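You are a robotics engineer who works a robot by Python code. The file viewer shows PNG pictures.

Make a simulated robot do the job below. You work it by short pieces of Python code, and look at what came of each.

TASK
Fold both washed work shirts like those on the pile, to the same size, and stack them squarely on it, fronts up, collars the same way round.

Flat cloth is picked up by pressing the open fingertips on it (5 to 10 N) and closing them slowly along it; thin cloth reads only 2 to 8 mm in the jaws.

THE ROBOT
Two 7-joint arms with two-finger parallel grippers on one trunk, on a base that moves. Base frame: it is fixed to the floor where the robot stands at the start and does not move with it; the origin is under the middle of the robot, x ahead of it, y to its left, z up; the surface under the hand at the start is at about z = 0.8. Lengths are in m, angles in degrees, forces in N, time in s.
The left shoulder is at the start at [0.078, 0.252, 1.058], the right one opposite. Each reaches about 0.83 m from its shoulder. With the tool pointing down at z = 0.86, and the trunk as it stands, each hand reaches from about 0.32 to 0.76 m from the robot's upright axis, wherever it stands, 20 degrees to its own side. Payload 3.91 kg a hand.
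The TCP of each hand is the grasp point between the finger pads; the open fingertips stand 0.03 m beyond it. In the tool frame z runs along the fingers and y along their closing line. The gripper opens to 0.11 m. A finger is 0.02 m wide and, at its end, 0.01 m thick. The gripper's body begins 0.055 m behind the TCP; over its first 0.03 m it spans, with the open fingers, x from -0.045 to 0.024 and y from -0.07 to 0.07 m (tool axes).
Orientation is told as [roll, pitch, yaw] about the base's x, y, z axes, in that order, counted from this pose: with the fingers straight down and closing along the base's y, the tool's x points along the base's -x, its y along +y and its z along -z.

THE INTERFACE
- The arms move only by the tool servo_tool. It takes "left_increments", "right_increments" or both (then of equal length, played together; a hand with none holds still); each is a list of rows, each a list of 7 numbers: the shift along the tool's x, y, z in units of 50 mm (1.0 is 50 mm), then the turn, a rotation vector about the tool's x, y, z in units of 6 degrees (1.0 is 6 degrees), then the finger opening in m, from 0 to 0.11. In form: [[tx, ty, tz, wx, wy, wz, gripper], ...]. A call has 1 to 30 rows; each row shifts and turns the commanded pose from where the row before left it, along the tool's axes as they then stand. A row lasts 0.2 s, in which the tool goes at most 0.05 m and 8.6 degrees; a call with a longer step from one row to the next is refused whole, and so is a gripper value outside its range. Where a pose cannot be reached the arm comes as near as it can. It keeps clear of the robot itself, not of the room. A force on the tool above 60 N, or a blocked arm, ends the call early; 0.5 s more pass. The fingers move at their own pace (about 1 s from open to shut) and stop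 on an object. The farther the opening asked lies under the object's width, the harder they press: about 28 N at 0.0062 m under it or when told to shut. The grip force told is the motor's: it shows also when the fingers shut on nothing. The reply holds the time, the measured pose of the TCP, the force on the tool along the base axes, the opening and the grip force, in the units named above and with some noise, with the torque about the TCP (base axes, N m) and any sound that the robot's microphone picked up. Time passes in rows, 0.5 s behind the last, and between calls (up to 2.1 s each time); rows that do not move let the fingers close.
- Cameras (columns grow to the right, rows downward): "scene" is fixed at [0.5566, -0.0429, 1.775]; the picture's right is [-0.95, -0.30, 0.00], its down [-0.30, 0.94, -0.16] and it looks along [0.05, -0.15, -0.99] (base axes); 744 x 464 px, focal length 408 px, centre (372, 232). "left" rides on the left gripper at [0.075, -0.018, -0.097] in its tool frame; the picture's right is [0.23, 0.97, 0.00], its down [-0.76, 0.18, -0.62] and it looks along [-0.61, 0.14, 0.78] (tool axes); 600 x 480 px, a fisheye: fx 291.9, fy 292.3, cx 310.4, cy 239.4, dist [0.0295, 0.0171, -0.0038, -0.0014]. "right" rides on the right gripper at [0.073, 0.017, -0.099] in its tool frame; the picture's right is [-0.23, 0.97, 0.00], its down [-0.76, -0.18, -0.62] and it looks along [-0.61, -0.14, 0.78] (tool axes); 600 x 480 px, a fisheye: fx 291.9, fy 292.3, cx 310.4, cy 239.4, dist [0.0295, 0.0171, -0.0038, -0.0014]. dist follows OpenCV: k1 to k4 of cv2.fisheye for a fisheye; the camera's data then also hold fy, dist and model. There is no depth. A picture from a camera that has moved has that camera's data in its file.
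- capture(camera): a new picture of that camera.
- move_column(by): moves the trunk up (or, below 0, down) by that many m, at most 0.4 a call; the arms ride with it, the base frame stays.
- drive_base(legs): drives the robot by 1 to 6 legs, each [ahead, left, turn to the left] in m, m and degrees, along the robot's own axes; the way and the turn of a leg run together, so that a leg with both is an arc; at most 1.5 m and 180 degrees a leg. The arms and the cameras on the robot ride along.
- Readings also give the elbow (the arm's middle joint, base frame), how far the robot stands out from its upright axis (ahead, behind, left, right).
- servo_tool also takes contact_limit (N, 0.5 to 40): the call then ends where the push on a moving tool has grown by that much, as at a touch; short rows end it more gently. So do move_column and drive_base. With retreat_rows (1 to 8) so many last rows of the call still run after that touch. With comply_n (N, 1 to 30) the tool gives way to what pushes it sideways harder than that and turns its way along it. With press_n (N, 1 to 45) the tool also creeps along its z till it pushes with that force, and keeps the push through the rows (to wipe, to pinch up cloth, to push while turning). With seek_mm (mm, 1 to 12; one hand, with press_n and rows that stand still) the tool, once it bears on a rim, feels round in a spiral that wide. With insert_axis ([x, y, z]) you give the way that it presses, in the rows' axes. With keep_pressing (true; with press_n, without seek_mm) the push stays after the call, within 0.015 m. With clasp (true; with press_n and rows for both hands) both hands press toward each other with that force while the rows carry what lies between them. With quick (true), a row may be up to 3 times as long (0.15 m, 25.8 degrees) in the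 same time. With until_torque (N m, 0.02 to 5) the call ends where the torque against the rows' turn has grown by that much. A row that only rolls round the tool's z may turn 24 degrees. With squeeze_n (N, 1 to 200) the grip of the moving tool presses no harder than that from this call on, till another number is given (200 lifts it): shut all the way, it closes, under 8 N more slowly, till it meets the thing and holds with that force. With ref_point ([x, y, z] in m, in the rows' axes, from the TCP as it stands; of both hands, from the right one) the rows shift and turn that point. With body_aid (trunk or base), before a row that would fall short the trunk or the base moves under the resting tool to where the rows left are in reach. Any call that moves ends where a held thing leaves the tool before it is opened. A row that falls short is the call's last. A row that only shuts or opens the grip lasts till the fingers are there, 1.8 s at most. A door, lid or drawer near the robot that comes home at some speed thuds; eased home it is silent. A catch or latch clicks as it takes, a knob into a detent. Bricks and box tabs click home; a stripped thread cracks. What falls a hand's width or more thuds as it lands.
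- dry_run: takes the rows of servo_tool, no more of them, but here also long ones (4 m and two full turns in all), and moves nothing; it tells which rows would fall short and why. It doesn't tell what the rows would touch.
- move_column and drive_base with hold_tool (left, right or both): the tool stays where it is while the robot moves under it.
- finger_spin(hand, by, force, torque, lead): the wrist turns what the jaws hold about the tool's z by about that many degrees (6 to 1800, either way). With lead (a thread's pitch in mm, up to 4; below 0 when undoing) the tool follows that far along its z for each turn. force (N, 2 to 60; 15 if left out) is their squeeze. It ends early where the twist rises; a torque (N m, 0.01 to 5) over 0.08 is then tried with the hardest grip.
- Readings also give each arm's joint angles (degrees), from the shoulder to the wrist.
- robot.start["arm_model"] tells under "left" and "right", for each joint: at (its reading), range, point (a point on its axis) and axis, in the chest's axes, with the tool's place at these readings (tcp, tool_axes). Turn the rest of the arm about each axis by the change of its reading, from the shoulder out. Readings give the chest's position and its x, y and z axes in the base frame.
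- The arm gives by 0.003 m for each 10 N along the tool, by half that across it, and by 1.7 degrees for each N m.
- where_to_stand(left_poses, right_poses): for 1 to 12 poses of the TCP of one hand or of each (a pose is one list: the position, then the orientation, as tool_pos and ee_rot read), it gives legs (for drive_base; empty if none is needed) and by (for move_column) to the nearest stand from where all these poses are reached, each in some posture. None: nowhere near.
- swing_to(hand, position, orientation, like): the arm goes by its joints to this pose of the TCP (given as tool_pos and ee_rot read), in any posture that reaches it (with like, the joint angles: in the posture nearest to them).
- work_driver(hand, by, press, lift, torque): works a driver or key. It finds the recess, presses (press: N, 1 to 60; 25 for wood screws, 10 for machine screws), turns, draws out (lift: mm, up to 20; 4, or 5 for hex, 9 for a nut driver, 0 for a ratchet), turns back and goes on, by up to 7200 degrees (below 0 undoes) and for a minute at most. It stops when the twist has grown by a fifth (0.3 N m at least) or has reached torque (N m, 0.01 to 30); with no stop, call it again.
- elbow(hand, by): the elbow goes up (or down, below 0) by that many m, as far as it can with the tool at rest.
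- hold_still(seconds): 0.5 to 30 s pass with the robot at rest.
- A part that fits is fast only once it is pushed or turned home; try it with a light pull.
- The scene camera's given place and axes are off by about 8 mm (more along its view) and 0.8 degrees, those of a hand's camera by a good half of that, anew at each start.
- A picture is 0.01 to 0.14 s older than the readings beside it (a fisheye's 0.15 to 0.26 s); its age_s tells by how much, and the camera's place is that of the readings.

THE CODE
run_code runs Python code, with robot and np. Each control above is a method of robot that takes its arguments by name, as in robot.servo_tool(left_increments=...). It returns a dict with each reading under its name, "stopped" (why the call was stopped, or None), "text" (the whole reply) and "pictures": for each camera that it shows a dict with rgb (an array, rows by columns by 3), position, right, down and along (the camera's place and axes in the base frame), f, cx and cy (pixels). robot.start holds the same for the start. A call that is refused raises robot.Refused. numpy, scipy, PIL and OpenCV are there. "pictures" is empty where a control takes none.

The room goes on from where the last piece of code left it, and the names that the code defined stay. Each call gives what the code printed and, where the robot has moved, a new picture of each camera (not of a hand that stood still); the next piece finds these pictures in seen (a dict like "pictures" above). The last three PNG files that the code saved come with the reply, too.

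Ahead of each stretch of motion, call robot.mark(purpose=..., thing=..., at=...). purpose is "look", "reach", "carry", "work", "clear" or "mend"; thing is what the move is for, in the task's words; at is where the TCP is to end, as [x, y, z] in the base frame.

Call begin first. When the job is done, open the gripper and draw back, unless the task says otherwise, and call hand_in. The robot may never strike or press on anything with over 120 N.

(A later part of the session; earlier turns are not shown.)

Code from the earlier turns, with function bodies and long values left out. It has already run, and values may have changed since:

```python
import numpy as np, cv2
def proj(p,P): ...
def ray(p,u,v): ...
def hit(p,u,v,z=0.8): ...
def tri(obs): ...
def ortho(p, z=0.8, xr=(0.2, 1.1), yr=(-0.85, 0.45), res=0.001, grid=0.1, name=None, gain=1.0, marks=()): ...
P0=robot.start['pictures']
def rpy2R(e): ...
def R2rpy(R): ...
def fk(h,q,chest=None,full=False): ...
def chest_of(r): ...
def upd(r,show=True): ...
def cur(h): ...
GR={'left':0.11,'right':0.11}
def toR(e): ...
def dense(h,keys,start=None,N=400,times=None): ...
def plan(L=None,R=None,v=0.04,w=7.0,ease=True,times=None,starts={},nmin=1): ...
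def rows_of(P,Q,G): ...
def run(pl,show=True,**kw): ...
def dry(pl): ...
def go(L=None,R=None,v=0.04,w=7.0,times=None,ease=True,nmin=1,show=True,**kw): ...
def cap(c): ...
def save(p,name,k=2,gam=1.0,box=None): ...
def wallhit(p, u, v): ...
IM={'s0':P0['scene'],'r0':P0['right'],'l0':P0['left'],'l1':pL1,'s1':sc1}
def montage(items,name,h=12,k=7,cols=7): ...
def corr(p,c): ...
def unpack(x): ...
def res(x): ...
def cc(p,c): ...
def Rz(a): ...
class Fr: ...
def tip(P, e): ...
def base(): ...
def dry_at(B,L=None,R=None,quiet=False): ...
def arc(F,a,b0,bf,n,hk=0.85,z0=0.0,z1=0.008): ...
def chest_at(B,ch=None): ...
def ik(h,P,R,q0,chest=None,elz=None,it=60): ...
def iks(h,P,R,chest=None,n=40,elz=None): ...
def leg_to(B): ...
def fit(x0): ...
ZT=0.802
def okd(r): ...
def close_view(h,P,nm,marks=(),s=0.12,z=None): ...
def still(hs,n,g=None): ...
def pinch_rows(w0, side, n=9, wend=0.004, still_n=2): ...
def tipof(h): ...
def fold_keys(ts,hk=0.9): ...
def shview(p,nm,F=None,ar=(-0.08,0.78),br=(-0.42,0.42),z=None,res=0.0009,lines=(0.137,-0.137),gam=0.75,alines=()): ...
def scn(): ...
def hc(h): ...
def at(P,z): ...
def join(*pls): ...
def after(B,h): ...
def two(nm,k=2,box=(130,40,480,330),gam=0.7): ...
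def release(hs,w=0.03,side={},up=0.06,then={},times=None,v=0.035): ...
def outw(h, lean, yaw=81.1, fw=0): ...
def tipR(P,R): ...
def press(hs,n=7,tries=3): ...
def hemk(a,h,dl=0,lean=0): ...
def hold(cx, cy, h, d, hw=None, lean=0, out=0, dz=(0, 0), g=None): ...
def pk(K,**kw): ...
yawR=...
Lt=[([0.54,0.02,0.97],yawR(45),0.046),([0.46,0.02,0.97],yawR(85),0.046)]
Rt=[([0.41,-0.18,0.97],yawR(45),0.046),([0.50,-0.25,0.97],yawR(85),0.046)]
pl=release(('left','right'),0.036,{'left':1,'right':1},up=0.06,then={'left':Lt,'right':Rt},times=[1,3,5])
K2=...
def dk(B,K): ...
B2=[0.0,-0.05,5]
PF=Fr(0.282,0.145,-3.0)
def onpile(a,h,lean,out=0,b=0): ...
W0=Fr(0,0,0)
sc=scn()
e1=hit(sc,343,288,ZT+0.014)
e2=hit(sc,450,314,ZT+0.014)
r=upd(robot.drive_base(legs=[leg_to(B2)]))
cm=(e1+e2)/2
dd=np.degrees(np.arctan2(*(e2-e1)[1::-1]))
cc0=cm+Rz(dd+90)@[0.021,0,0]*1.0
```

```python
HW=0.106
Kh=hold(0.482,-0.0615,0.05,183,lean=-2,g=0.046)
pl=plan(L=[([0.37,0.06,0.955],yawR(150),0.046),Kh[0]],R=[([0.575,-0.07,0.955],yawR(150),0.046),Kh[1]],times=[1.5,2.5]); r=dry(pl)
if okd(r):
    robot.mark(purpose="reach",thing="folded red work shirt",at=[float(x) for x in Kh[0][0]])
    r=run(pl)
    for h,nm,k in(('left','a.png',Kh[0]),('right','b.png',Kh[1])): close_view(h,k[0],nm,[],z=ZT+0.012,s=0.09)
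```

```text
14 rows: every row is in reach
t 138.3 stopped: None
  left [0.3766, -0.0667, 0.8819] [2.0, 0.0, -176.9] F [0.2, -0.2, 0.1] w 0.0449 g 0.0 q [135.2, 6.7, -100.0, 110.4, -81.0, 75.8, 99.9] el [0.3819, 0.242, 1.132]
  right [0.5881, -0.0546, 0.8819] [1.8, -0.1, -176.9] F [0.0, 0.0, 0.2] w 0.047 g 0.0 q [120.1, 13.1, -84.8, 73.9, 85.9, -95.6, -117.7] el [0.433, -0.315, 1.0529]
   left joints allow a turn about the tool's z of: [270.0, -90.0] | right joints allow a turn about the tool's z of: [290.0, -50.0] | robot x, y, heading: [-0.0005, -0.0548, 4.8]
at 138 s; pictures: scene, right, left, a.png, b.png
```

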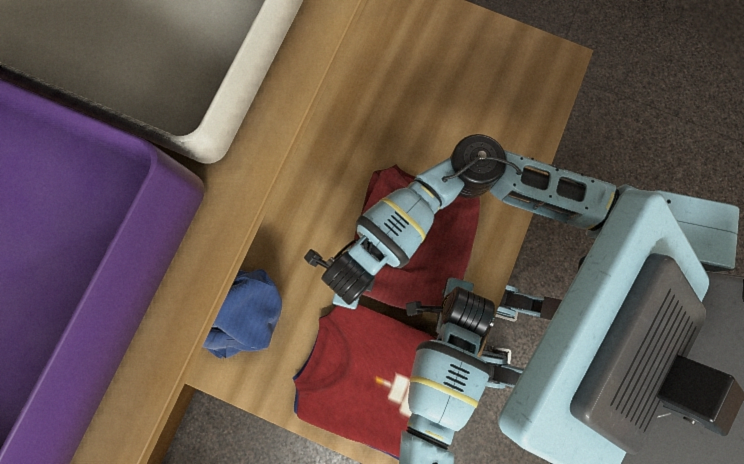

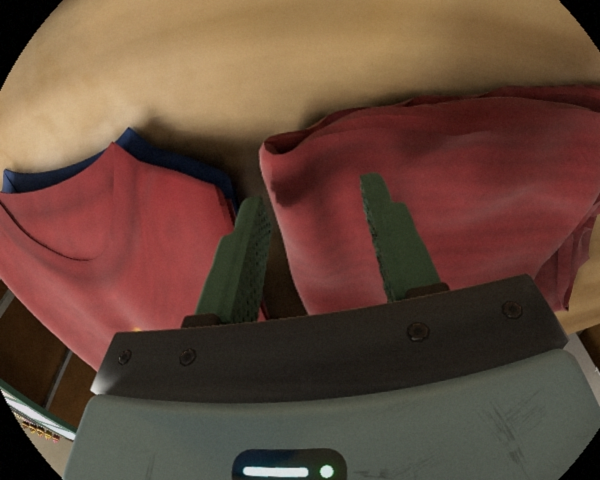

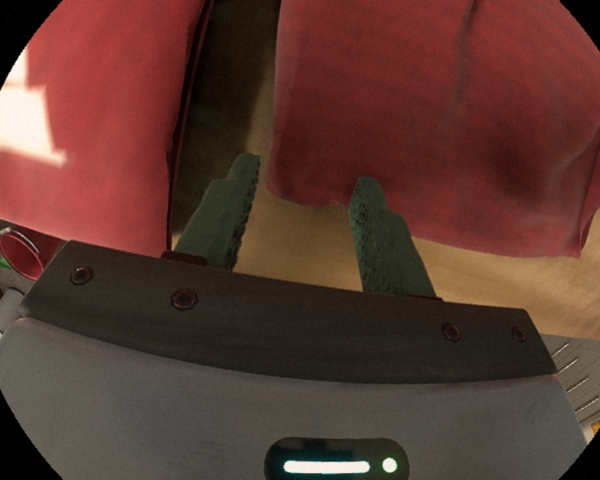

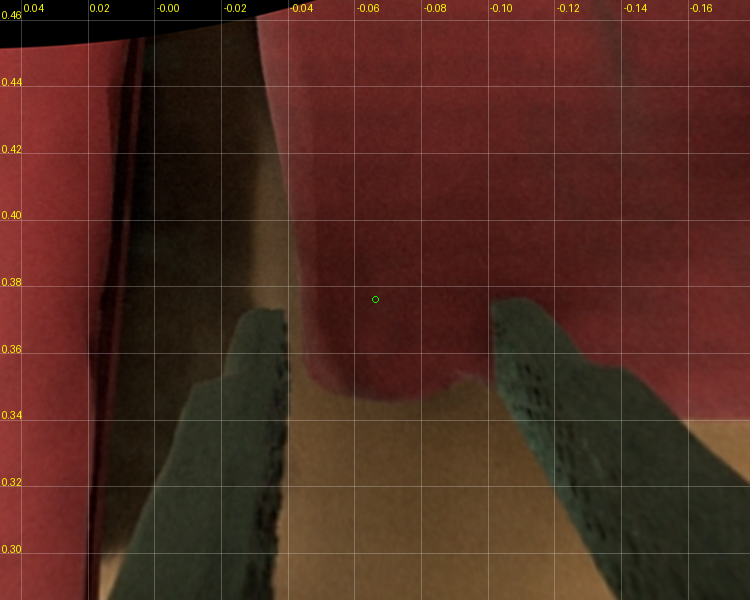

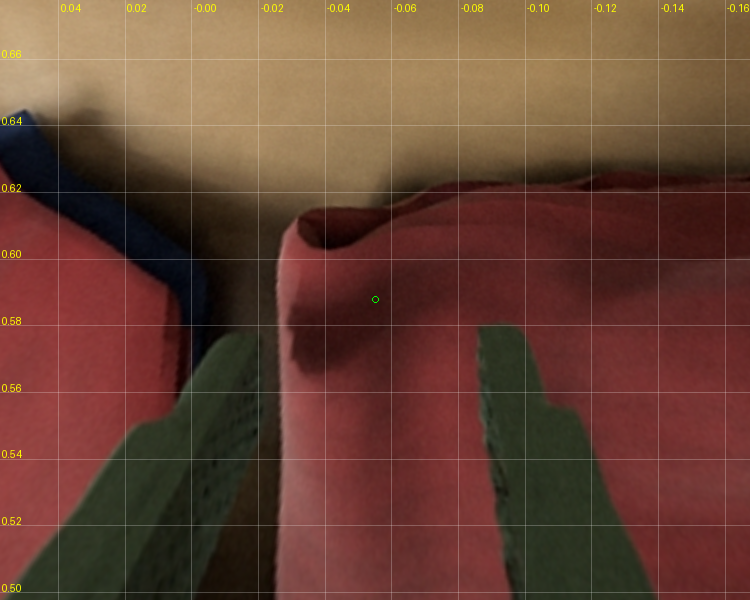

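```python
Kd=hold(0.482,-0.0615,0.04,183,lean=-2); sh_=[np.array([0.002,0.0045,0]),np.array([0,0.007,0])]
Kd2=hold(0.482,-0.0615,0.010,183,lean=-2)
robot.mark(purpose="reach",thing="folded red work shirt",at=[float(x) for x in Kd2[0][0]+sh_[0]])
r=go(L=[(Kd[0][0]+sh_[0],Kd[0][1]),(Kd2[0][0]+sh_[0],Kd2[0][1])],R=[(Kd[1][0]+sh_[1],Kd[1][1]),(Kd2[1][0]+sh_[1],Kd2[1][1])],v=0.01,ease=False,contact_limit=5,show=False)
r=press(('left','right'),8)
two('b.png')
r=upd(robot.servo_tool(left_increments=pinch_rows(0.046,1,n=8,wend=0.009),right_increments=pinch_rows(0.046,1,n=8,wend=0.009),press_n=8)); GR.update(left=0,right=0)
two('a.png')
```

```text
t 142.8 stopped: None
  left [0.3777, -0.0615, 0.8379] [2.4, 0.2, -176.9] F [0.8, 0.5, 6.9] w 0.0449 g 0.1 q [131.0, 6.9, -104.2, 110.7, -86.9, 72.5, 100.7] el [0.386, 0.2451, 1.1059]
  right [0.5875, -0.049, 0.8395] [2.5, 0.2, -177.0] F [0.1, -0.6, 7.4] w 0.0473 g 0.0 q [116.3, 11.9, -86.5, 72.7, 82.4, -92.6, -117.6] el [0.4319, -0.3081, 1.03]
   left joints allow a turn about the tool's z of: [270.0, -70.0] | right joints allow a turn about the tool's z of: [300.0, -50.0] | robot x, y, heading: [-0.0005, -0.0548, 4.8]
t 146.5 stopped: None
  left [0.3776, -0.0794, 0.8388] [2.1, 0.4, -177.0] F [-1.5, 0.4, 7.6] w 0.0073 g 26.0 q [130.8, 3.7, -103.5, 108.0, -86.4, 73.1, 101.0] el [0.3877, 0.2261, 1.105]
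  right [0.5878, -0.0654, 0.8405] [1.9, 0.1, -176.9] F [-0.4, 2.4, 7.5] w 0.0084 g 14.4 q [116.0, 14.9, -85.9, 75.2, 82.6, -92.5, -118.2] el [0.431, -0.3251, 1.029]
   left joints allow a turn about the tool's z of: [270.0, -70.0] | right joints allow a turn about the tool's z of: [300.0, -50.0] | robot x, y, heading: [-0.0005, -0.0548, 4.8]
at 147 s; pictures: scene, right, left, b.png, a.png
```

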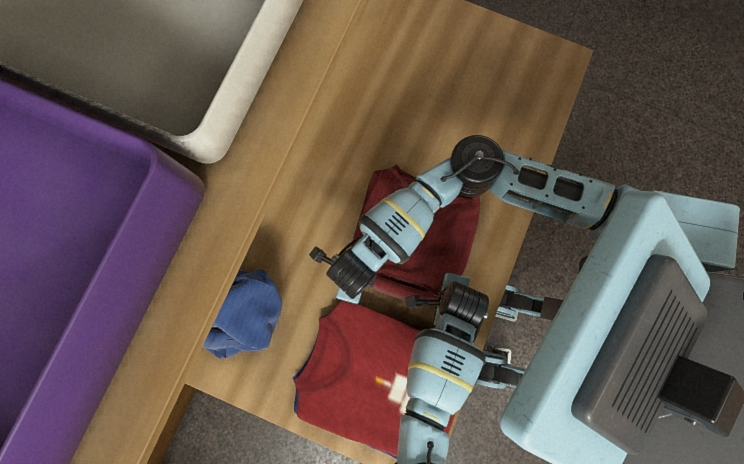

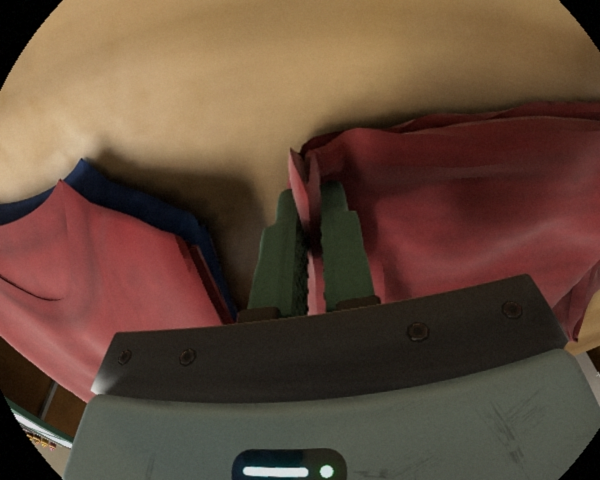

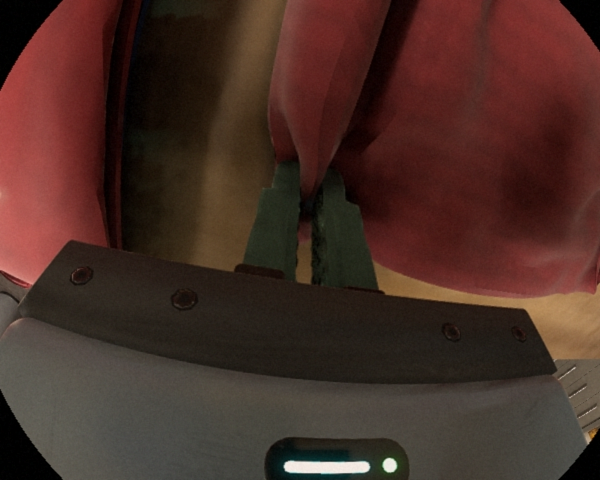

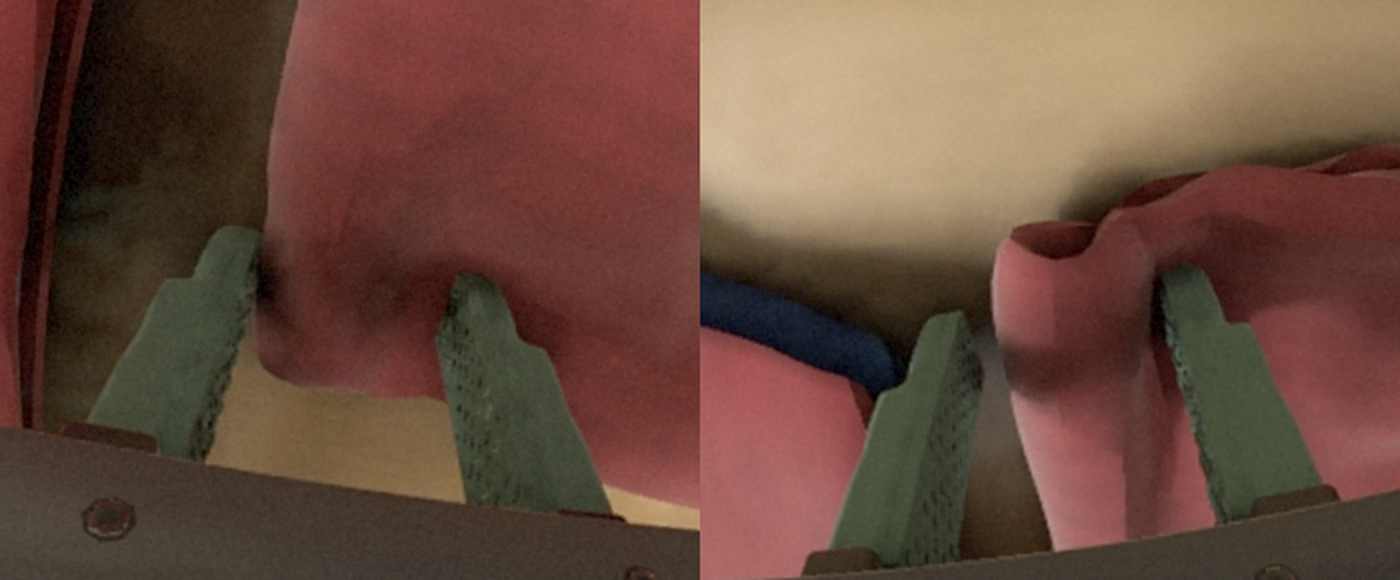

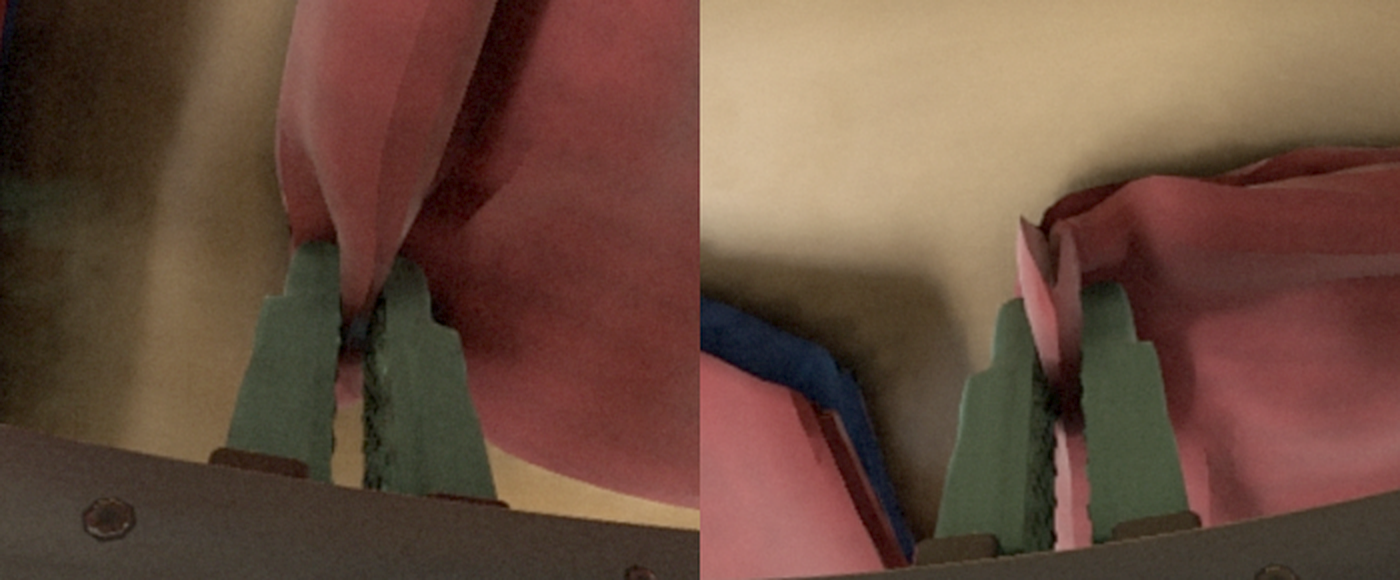

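```python
def clearance(pl):
    # least gap of wrists/tools to the shelf (box: z>1.40, x>front edge)
    worst=9
    for h in pl:
        P,Q,_=pl[h]
        for p,q in zip(P,Q):
            for s,rad in((0,0.02),(-0.08,0.07),(-0.19,0.065)):
                w=p+s*q[:,2]; dx=(0.672+0.093*w[1])-w[0]; dz=1.405-w[2]
                worst=min(worst,(np.hypot(max(dx,0),max(dz,0)))-rad)
    return round(worst,3)
tl,tr=tipof('left'),tipof('right'); HW=np.linalg.norm((tl-tr)[:2])/2; print(HW)
K=[hold(0.483,-0.078,0.04,183),hold(0.485,-0.12,0.13,180),hold(0.50,-0.16,0.22,166),hold(0.52,-0.17,0.295,142),hold(0.53,-0.16,0.35,114,lean=8),hold(0.54,-0.13,0.385,95,lean=18)]
pl=pk(K,v=0.03,w=5.5); print(clearance(pl)); r=dry(pl)
if okd(r):
    robot.mark(purpose="carry",thing="folded red work shirt",at=[float(x) for x in K[-1][0][0]])
    r=run(pl)
```

```text
0.10525600045473253
0.025
24 rows: left hand would fall short: row 16, 17, 18, 19, 20, 21, 22, 23, 24 (row 16: the arm would meet the robot's body; short by 0.004 m and 1.0 degrees; the last pose is in reach with the trunk moved by 0.05 m; with body_aid the robot looks for a place from which the rows are in reach)
at 147 s; pictures: scene
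```

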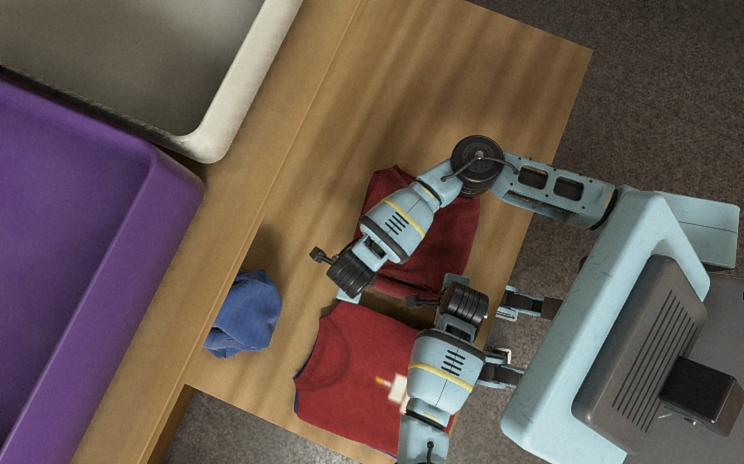

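```python
K=[hold(0.483,-0.078,0.04,183),hold(0.485,-0.12,0.13,180),hold(0.50,-0.15,0.22,166,out=4),hold(0.52,-0.14,0.295,142,out=10),hold(0.53,-0.11,0.355,114,lean=6,out=15),hold(0.545,-0.06,0.385,95,lean=15,out=18)]
pl=pk(K,v=0.03,w=5.5); print(clearance(pl)); r=dry(pl)
if okd(r):
    robot.mark(purpose="carry",thing="folded red work shirt",at=[float(x) for x in K[-1][0][0]])
    r=run(pl)
```

```text
0.006
23 rows: left hand would fall short: row 13, 15, 16, 17, 18, 19, 20, 21, 22, 23 (row 13: the arm would meet the robot's body; short by 0.009 m and 2.0 degrees; another posture of the arm reaches the last pose; with body_aid the robot looks for a place from which the rows are in reach)
at 147 s; pictures: scene
```

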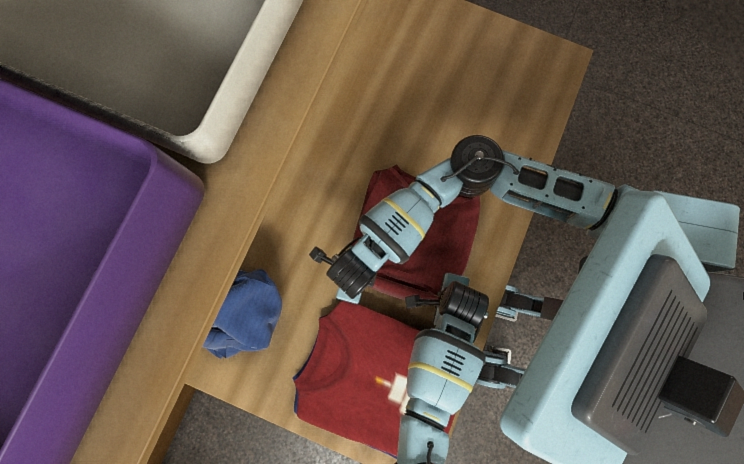

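```python
V={
'a':[hold(0.483,-0.078,0.04,183),hold(0.485,-0.12,0.13,180),hold(0.51,-0.15,0.20,160),hold(0.54,-0.16,0.24,130),hold(0.55,-0.14,0.28,100),hold(0.555,-0.10,0.34,92,lean=12),hold(0.56,-0.06,0.385,92,lean=20)],
'b':[hold(0.483,-0.078,0.04,183),hold(0.485,-0.12,0.13,180),hold(0.51,-0.15,0.20,160),hold(0.54,-0.16,0.24,130),hold(0.55,-0.14,0.28,100,out=10),hold(0.555,-0.10,0.34,92,lean=12,out=20),hold(0.56,-0.06,0.385,92,lean=20,out=25)],
'c':[hold(0.483,-0.078,0.04,183),hold(0.485,-0.12,0.13,180),hold(0.51,-0.15,0.21,160),hold(0.55,-0.15,0.26,130),hold(0.58,-0.12,0.31,100,lean=12),hold(0.60,-0.07,0.36,92,lean=25),hold(0.61,-0.03,0.385,92,lean=32)]}
for k,K in V.items():
    pl=pk(K,v=0.033,w=6); print(k,clearance(pl)); r=dry(pl)
```

```text
a 0.067
23 rows: every row is in reach
b 0.063
24 rows: every row is in reach
c 0.055
24 rows: every row is in reach
at 147 s; pictures: scene
```

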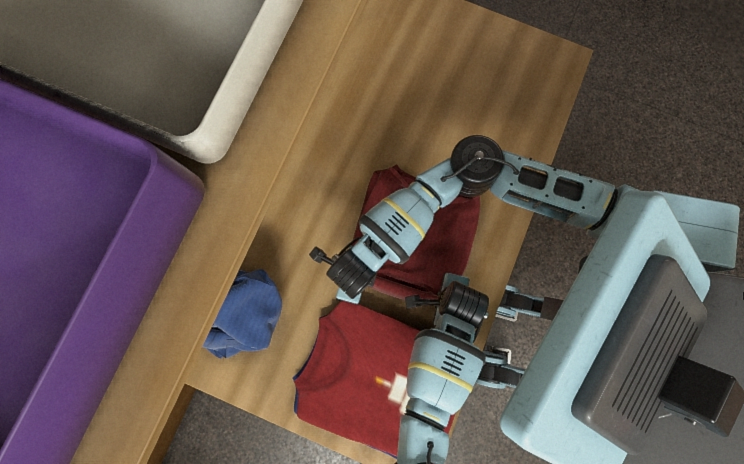

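```python
K=V['c']; pl=pk(K,v=0.03,w=5.5)
robot.mark(purpose="carry",thing="folded red work shirt",at=[float(x) for x in K[-1][0][0]])
r=run(pl); two('a.png',box=(0,0,600,340),k=1.2)
```

```text
t 152.2 stopped: None
  left [0.5943, 0.0731, 1.2078] [-31.5, -0.3, 91.8] F [0.1, -1.7, -0.7] w 0.0067 g 24.3 q [152.3, 15.9, -80.2, 72.4, -93.4, 97.4, -36.5] el [0.3321, 0.292, 1.231]
  right [0.5982, -0.136, 1.2083] [-31.8, 0.2, 91.9] F [-0.7, 1.3, -0.4] w 0.0076 g 12.1 q [156.2, 24.8, -85.5, 80.6, 90.1, -97.1, -31.8] el [0.3682, -0.3871, 1.2399]
   left joints allow a turn about the tool's z of: [130.0, -210.0] | right joints allow a turn about the tool's z of: [200.0, -140.0] | robot x, y, heading: [-0.0005, -0.0548, 4.8]
at 153 s; pictures: scene, right, left, a.png
```

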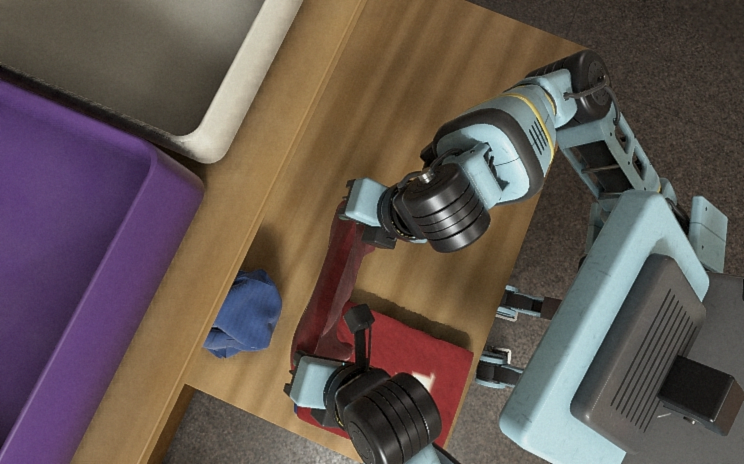

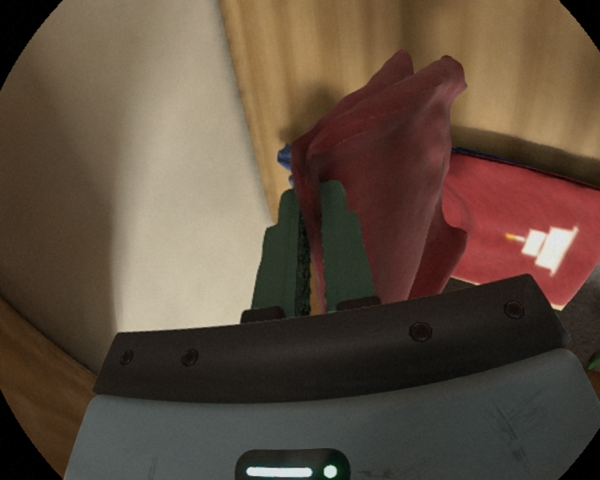

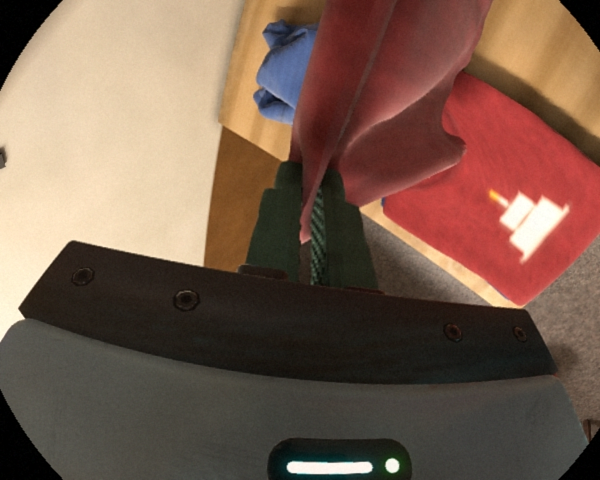

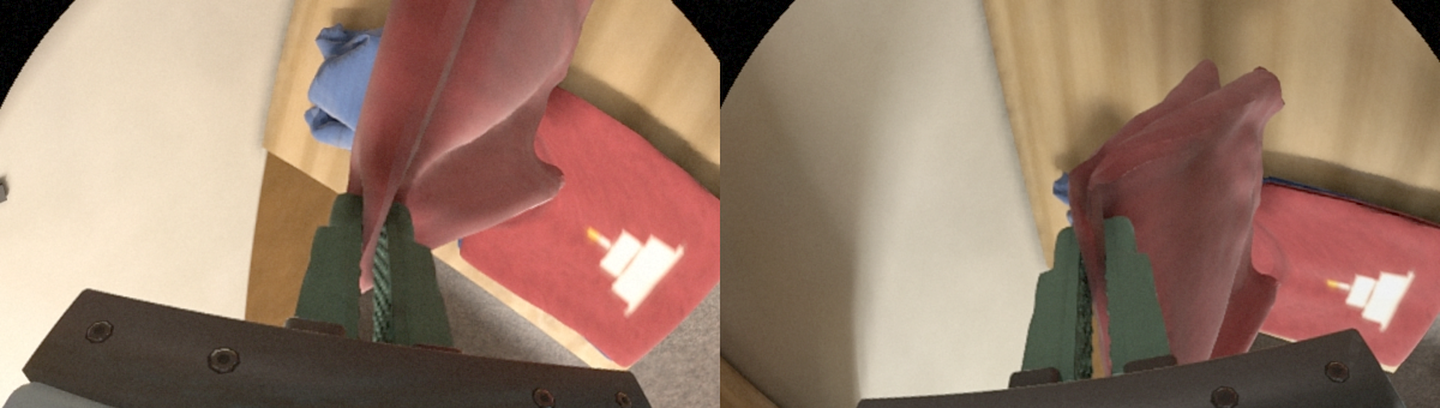

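```python
pl_=hc('left'); pr_=hc('right'); ps_=scn()
print(tri([(pl_,466,150),(pr_,466,235)]))
save(pl_,'a.png',3,0.7,box=(240,0,520,260)); save(pr_,'b.png',3,0.7,box=(260,30,520,330)); save(ps_,'c.png',4,0.7,box=(260,170,420,420))
print(tipof('left'),tipof('right'))
```

```text
(array([0.54508707, 0.07106531, 0.92757896]), [array([-1.6, -1.2]), array([1.5, 0.6])])
[0.60996302 0.07372623 1.18216879] [ 0.61400293 -0.13556481  1.18276847]
at 154 s; pictures: a.png, b.png, c.png
```

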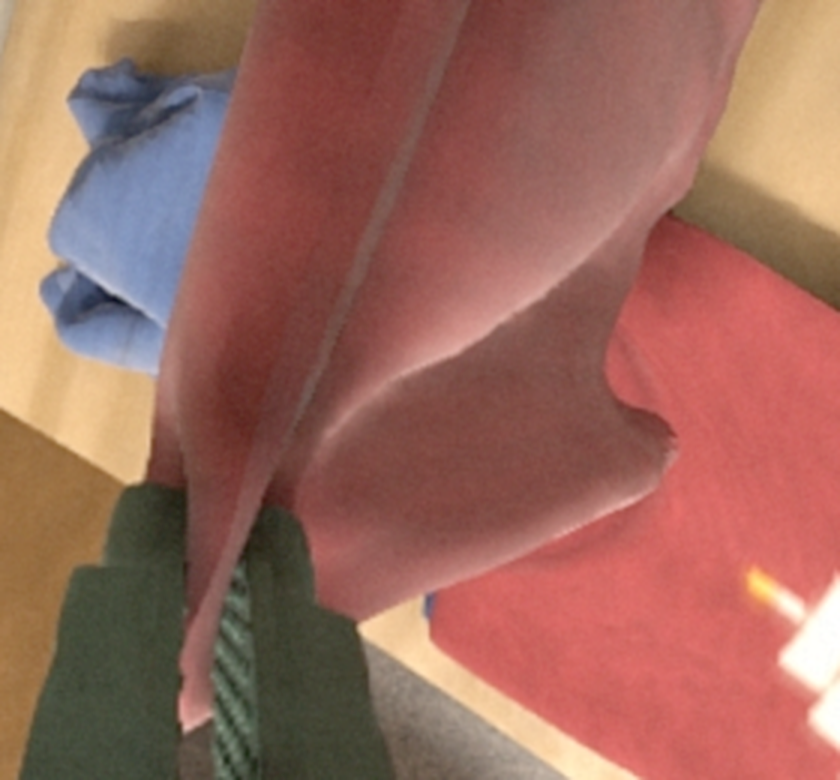

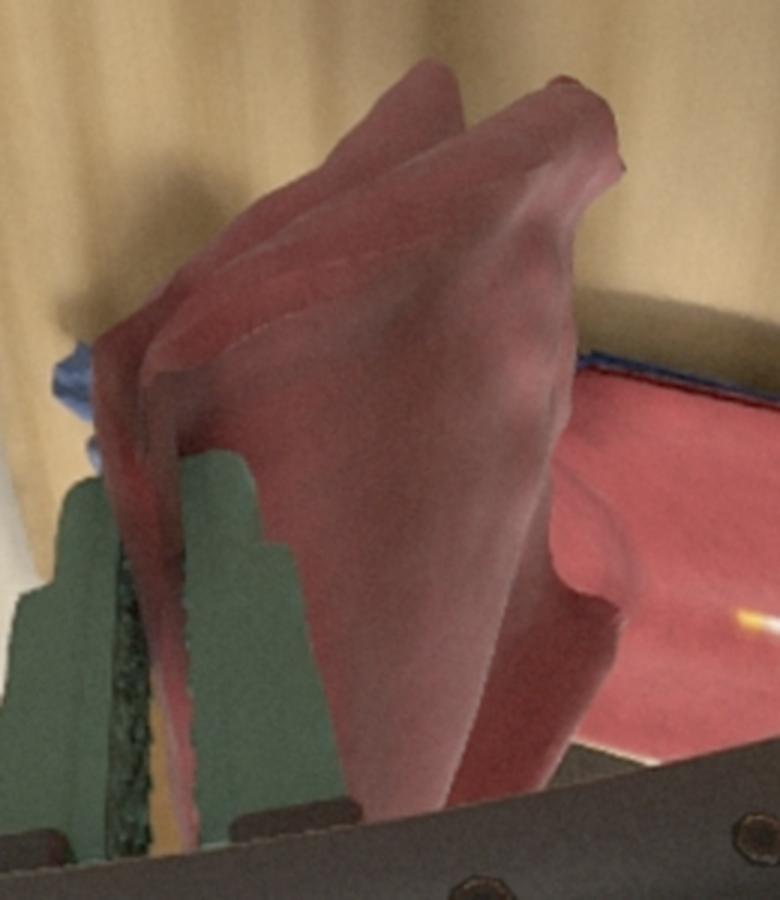

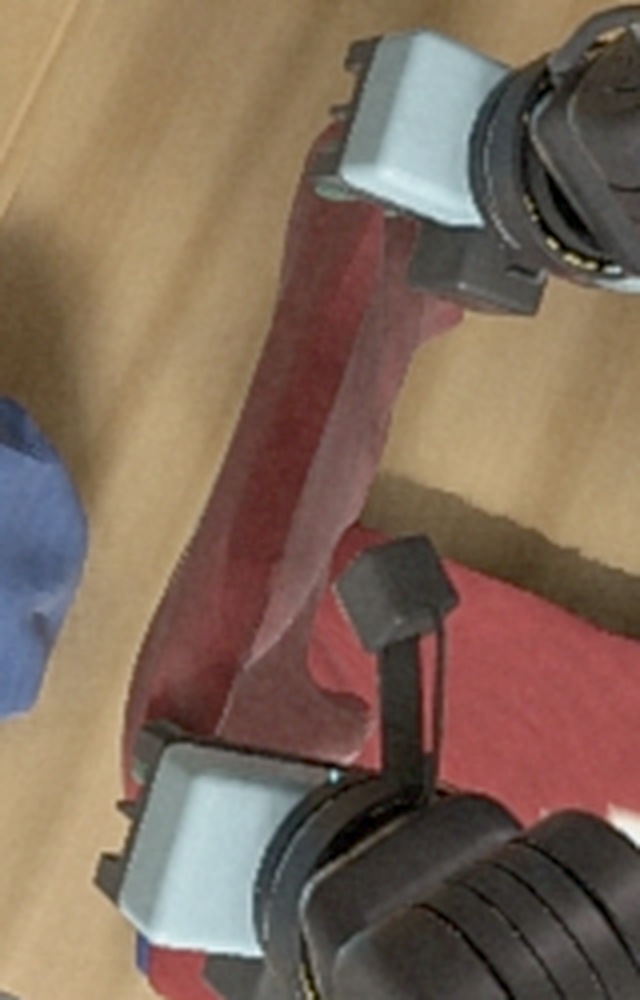

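```python
l0=cc(P0['left'],'left')
for uv in[(502,203),(553,123),(557,110),(543,226)]: print('leg',hit(l0,*uv,0).round(2))
for uv in[(557,272),(590,335),(599,200)]: print('white top',hit(l0,*uv,0.45).round(2),hit(l0,*uv,0.8).round(2))
ortho(l0,z=0,xr=(-0.6,1.2),yr=(0,2.0),res=0.003,grid=0.2,name='a.png',gain=1.5)
ortho(pl_,z=0,xr=(-1.2,1.2),yr=(-0.4,2.0),res=0.003,grid=0.2,name='b.png',gain=1.5)
ortho(cc(IM['s2'],'scene'),z=0,xr=(-1.2,1.2),yr=(-1.2,1.0),res=0.003,grid=0.2,name='c.png',gain=1.5)
```

```text
leg [0.81 1.16 0.  ]
leg [0.31 1.21 0.  ]
leg [0.24 1.19 0.  ]
leg [0.87 1.59 0.  ]
white top [0.87 1.29 0.45] [0.63 0.67 0.8 ]
white top [1.39 2.43 0.45] [0.9  1.26 0.8 ]
white top [0.48 1.21 0.45] [0.43 0.62 0.8 ]
at 154 s; pictures: a.png, b.png, c.png
```

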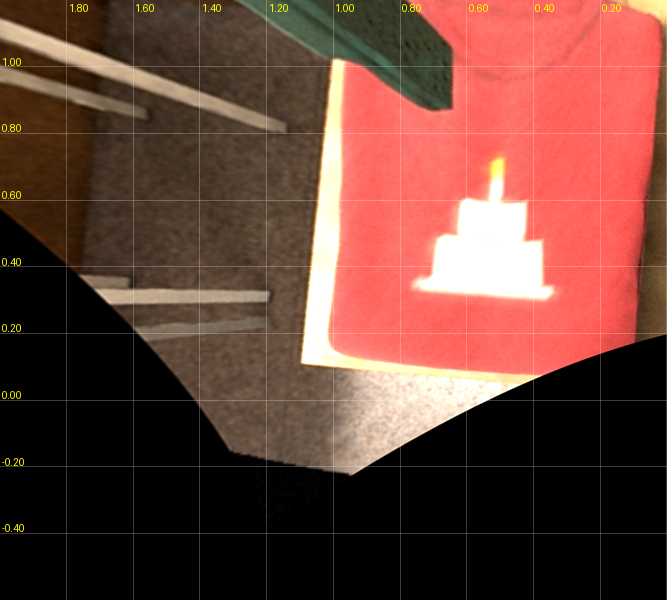

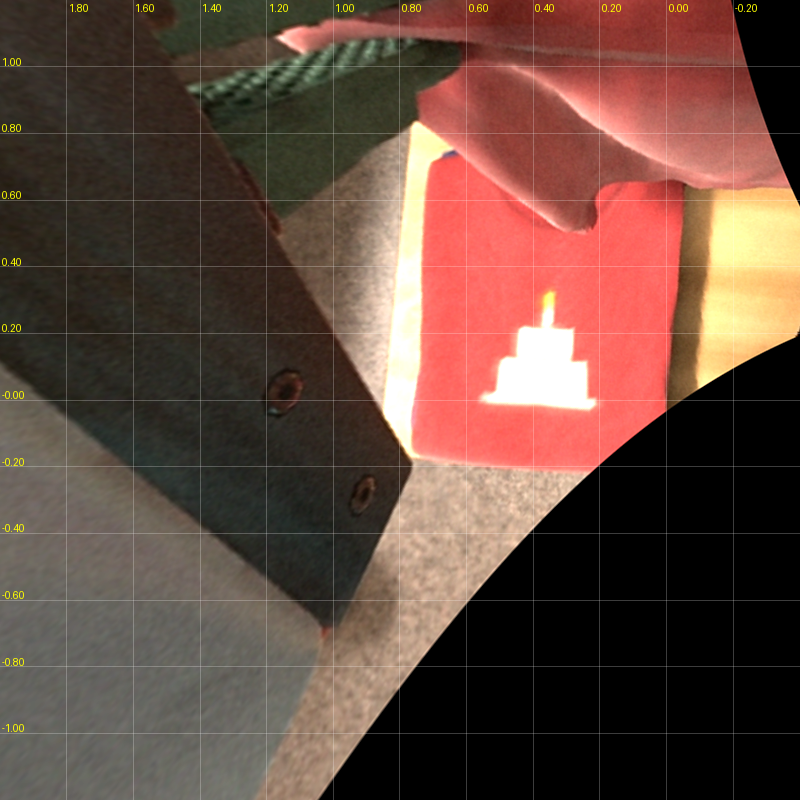

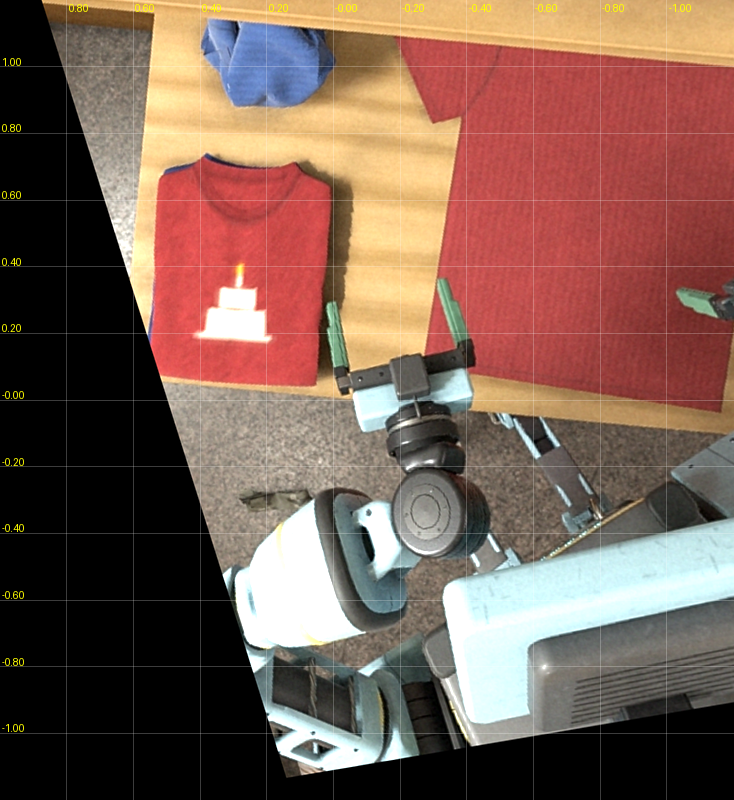

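```python
PF=Fr(0.286,0.147,-3.9)
B=[-0.075,0.172,-3.9]
robot.mark(purpose="carry",thing="folded red work shirt",at=after(B,'left'))
r=upd(robot.drive_base(legs=[leg_to(B)]))
print(PF.inv(tipof('left')),PF.inv(tipof('right')))
K=[onpile(0.33,0.375,38),onpile(0.385,0.355,44),onpile(0.39,0.335,44)]
pl=pk(K,v=0.025,w=5); print(clearance(pl)); r=dry(pl)
if okd(r) and clearance(pl)>0.02:
    robot.mark(purpose="carry",thing="folded red work shirt",at=[float(x) for x in K[-1][0][0]])
    r=run(pl); two('a.png',box=(0,0,600,340),k=1.2)
```

```text
t 156.7 stopped: None
  left [0.5308, 0.209, 1.2078] [-31.5, -0.3, 83.6] F [-0.1, -1.5, -0.4] w 0.0067 g 24.1 q [152.3, 15.9, -80.2, 72.4, -93.4, 97.4, -36.5] el [0.3039, 0.4629, 1.2311]
  right [0.5045, 0.0019, 1.2084] [-31.8, 0.2, 83.6] F [-0.5, 1.1, -0.5] w 0.0076 g 12.3 q [156.2, 24.8, -85.5, 80.6, 90.1, -97.1, -31.8] el [0.241, -0.2131, 1.2401]
   robot x, y, heading: [-0.0749, 0.1705, -3.5]
[0.25568204 0.07795664 1.18216879] [ 0.24365278 -0.13068113  1.18286847]
0.115
8 rows: every row is in reach
t 159.2 stopped: None
  left [0.6616, 0.2261, 1.1587] [-44.2, 0.0, 86.1] F [-0.2, -2.6, -0.4] w 0.0067 g 23.6 q [144.2, 12.7, -85.7, 57.5, -107.9, 77.7, -44.3] el [0.3268, 0.4429, 1.1887]
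  right [0.6467, 0.0175, 1.1587] [-43.7, 0.0, 86.3] F [-0.8, 2.5, -0.3] w 0.0076 g 12.4 q [146.1, 14.0, -89.3, 58.6, 75.3, -76.7, -43.6] el [0.2859, -0.155, 1.196]
   left joints allow a turn about the tool's z of: [120.0, -220.0] | right joints allow a turn about the tool's z of: [220.0, -130.0] | robot x, y, heading: [-0.075, 0.1707, -3.5]
at 160 s; pictures: scene, right, left, a.png
```

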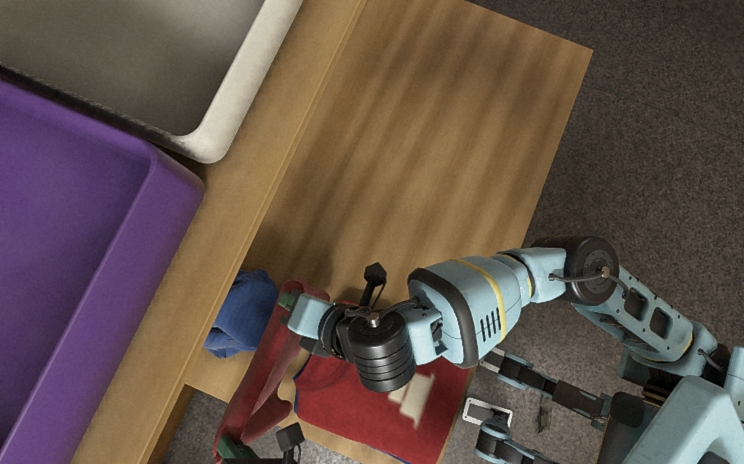

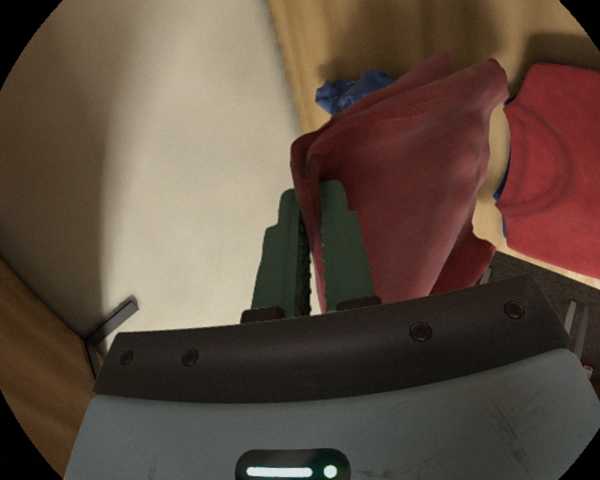

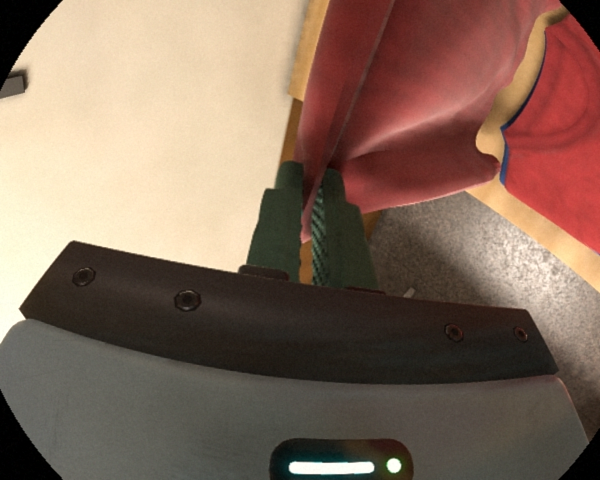

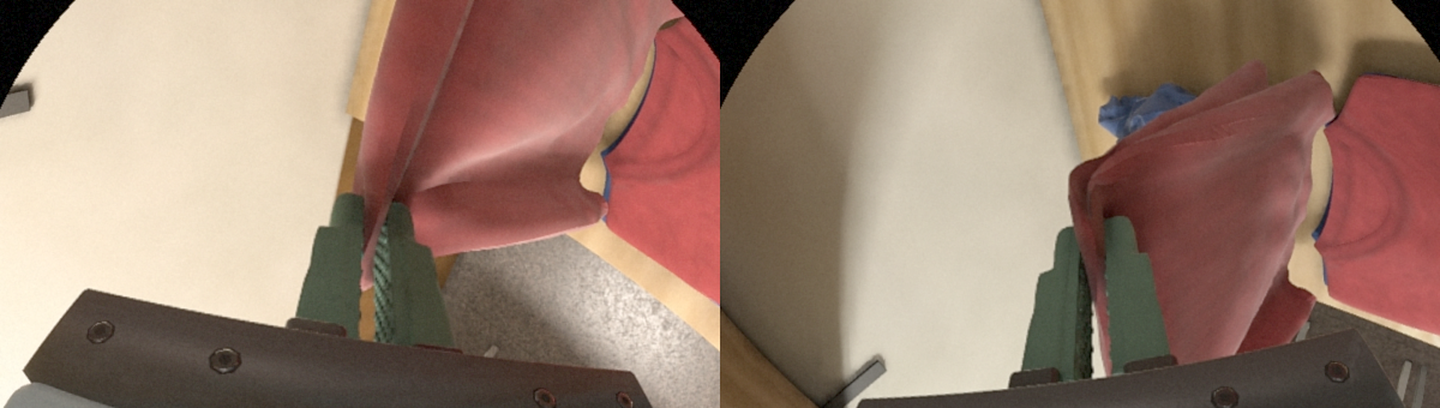

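```python
K=[onpile(0.365,0.305,43),onpile(0.32,0.285,41),onpile(0.27,0.275,38),onpile(0.225,0.235,35)]
pl=pk(K,v=0.022,w=5); r=dry(pl)
def pview(p,nm,z=0.845,**kw): shview(p,nm,F=PF,ar=(-0.08,0.46),br=(-0.22,0.22),z=z,res=0.0006,lines=(0.136,-0.136),alines=(0,0.356),**kw)
if okd(r):
    robot.mark(purpose="carry",thing="folded red work shirt",at=[float(x) for x in K[-1][0][0]])
    r=run(pl); pview(scn(),'a.png',z=0.838); pview(hc('right'),'b.png',z=0.838)
```

```text
11 rows: every row is in reach
t 164.5 stopped: None
  left [0.5003, 0.2383, 1.062] [-35.0, 0.0, 86.2] F [0.1, -1.9, -0.2] w 0.0067 g 23.5 q [140.9, 29.7, -85.9, 104.7, -104.6, 89.5, -15.7] el [0.314, 0.5389, 1.1621]
  right [0.4869, 0.0282, 1.0604] [-35.4, -0.1, 86.0] F [-0.3, 1.5, -0.2] w 0.0076 g 12.2 q [145.5, 30.7, -91.8, 105.6, 77.8, -85.4, -13.9] el [0.2561, -0.2459, 1.181]
   left joints allow a turn about the tool's z of: [150.0, -200.0] | right joints allow a turn about the tool's z of: [190.0, -160.0] | robot x, y, heading: [-0.0749, 0.1707, -3.5]
at 165 s; pictures: scene, right, left, a.png, b.png
```

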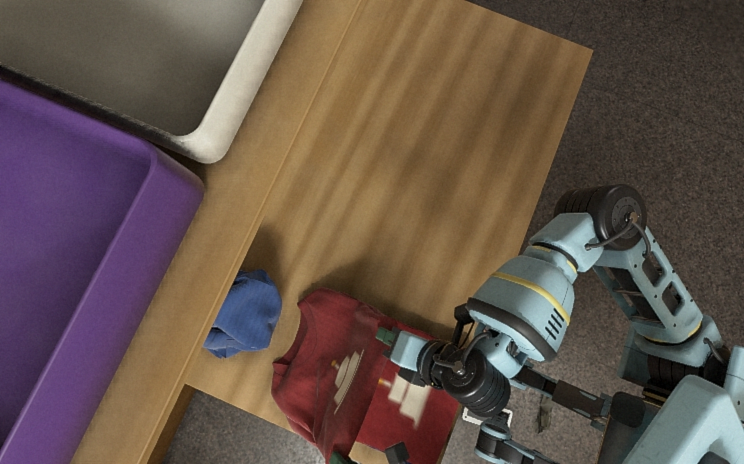

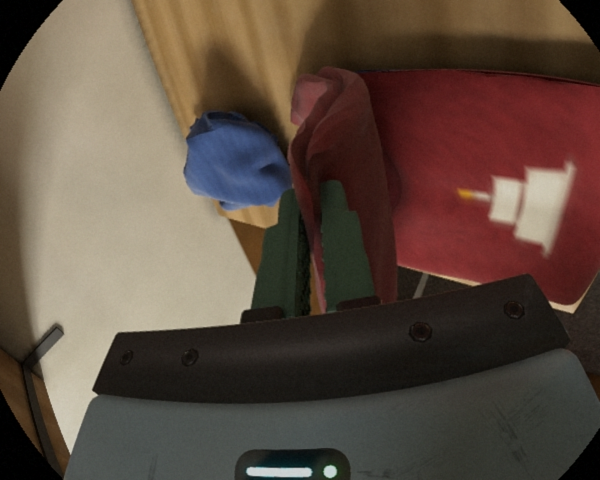

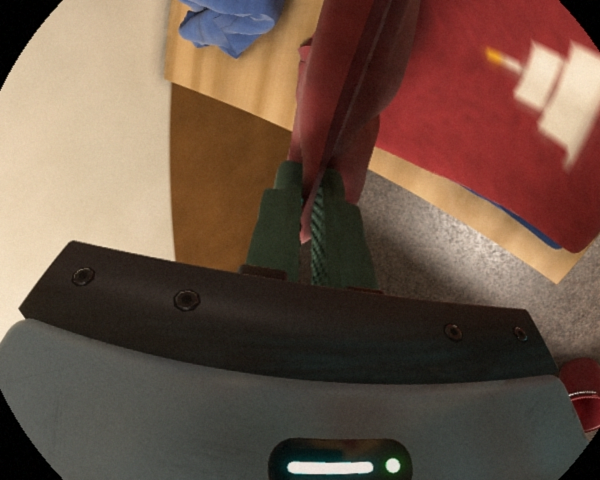

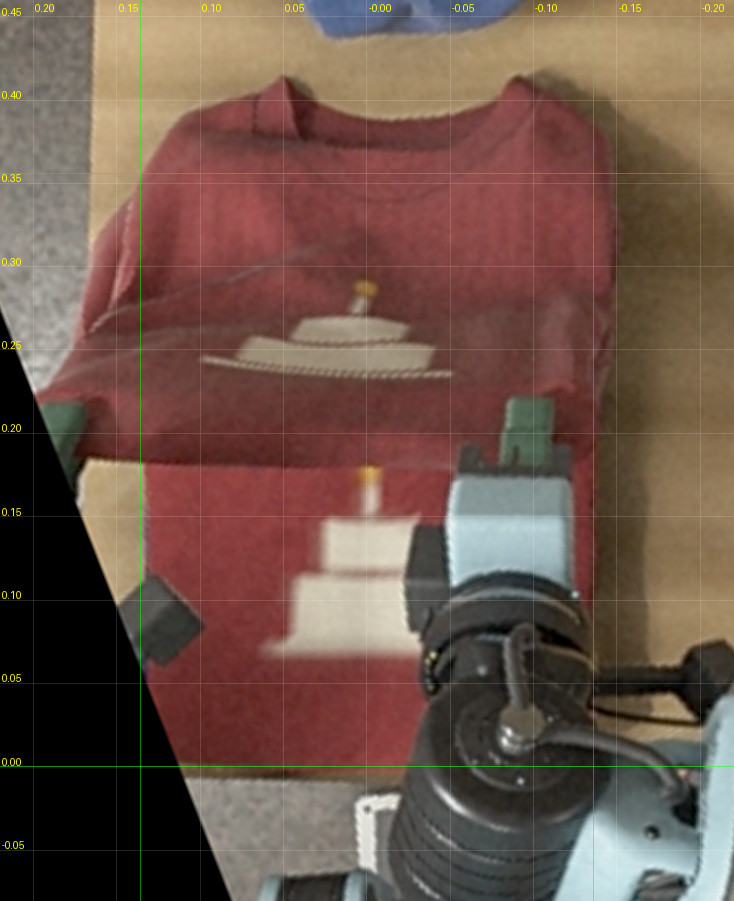

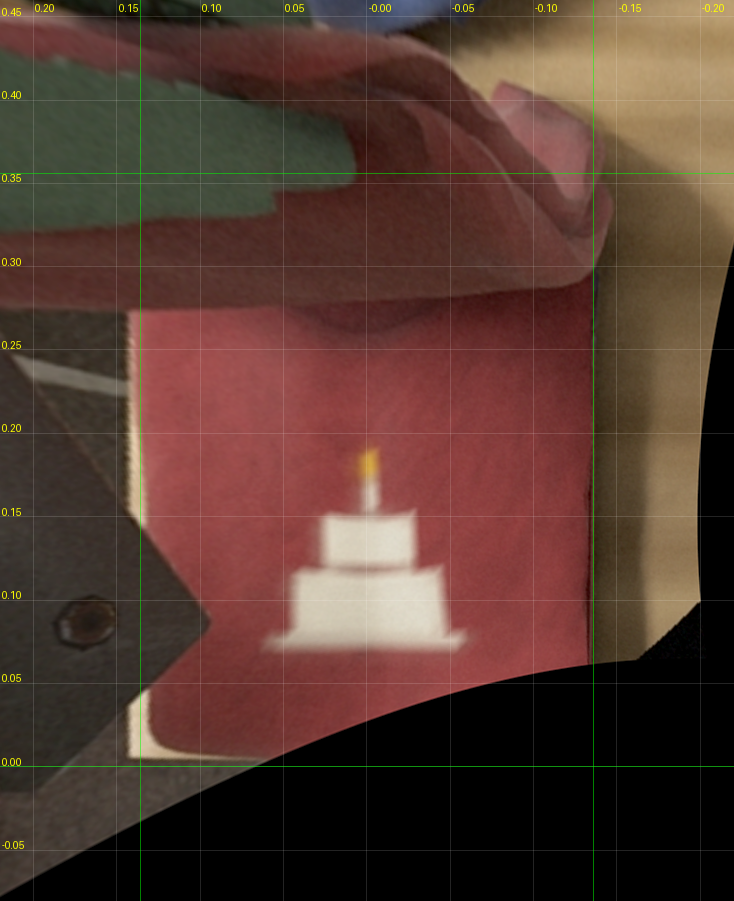

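```python
K=[onpile(0.195,0.245,33,b=0.006),onpile(0.155,0.235,31,b=0.008)]
pl=pk(K,v=0.02,w=5); r=dry(pl)
if okd(r):
    robot.mark(purpose="carry",thing="folded red work shirt",at=[float(x) for x in K[-1][0][0]])
    r=run(pl); pview(scn(),'a.png',z=0.838)
```

```text
5 rows: every row is in reach
t 166.6 stopped: None
  left [0.433, 0.2503, 1.0628] [-31.0, -0.1, 85.9] F [0.2, -1.3, -0.4] w 0.0067 g 24.1 q [143.4, 33.4, -83.7, 116.0, -96.9, 94.1, -8.7] el [0.3009, 0.5591, 1.171]
  right [0.4192, 0.0405, 1.063] [-31.0, 0.0, 85.7] F [-0.1, 0.8, -0.5] w 0.0076 g 11.6 q [148.4, 31.6, -89.2, 115.2, 85.4, -90.5, -5.8] el [0.2471, -0.2502, 1.1939]
   left joints allow a turn about the tool's z of: [160.0, -180.0] | right joints allow a turn about the tool's z of: [180.0, -160.0] | robot x, y, heading: [-0.0749, 0.1707, -3.5]
at 167 s; pictures: scene, right, left, a.png
```

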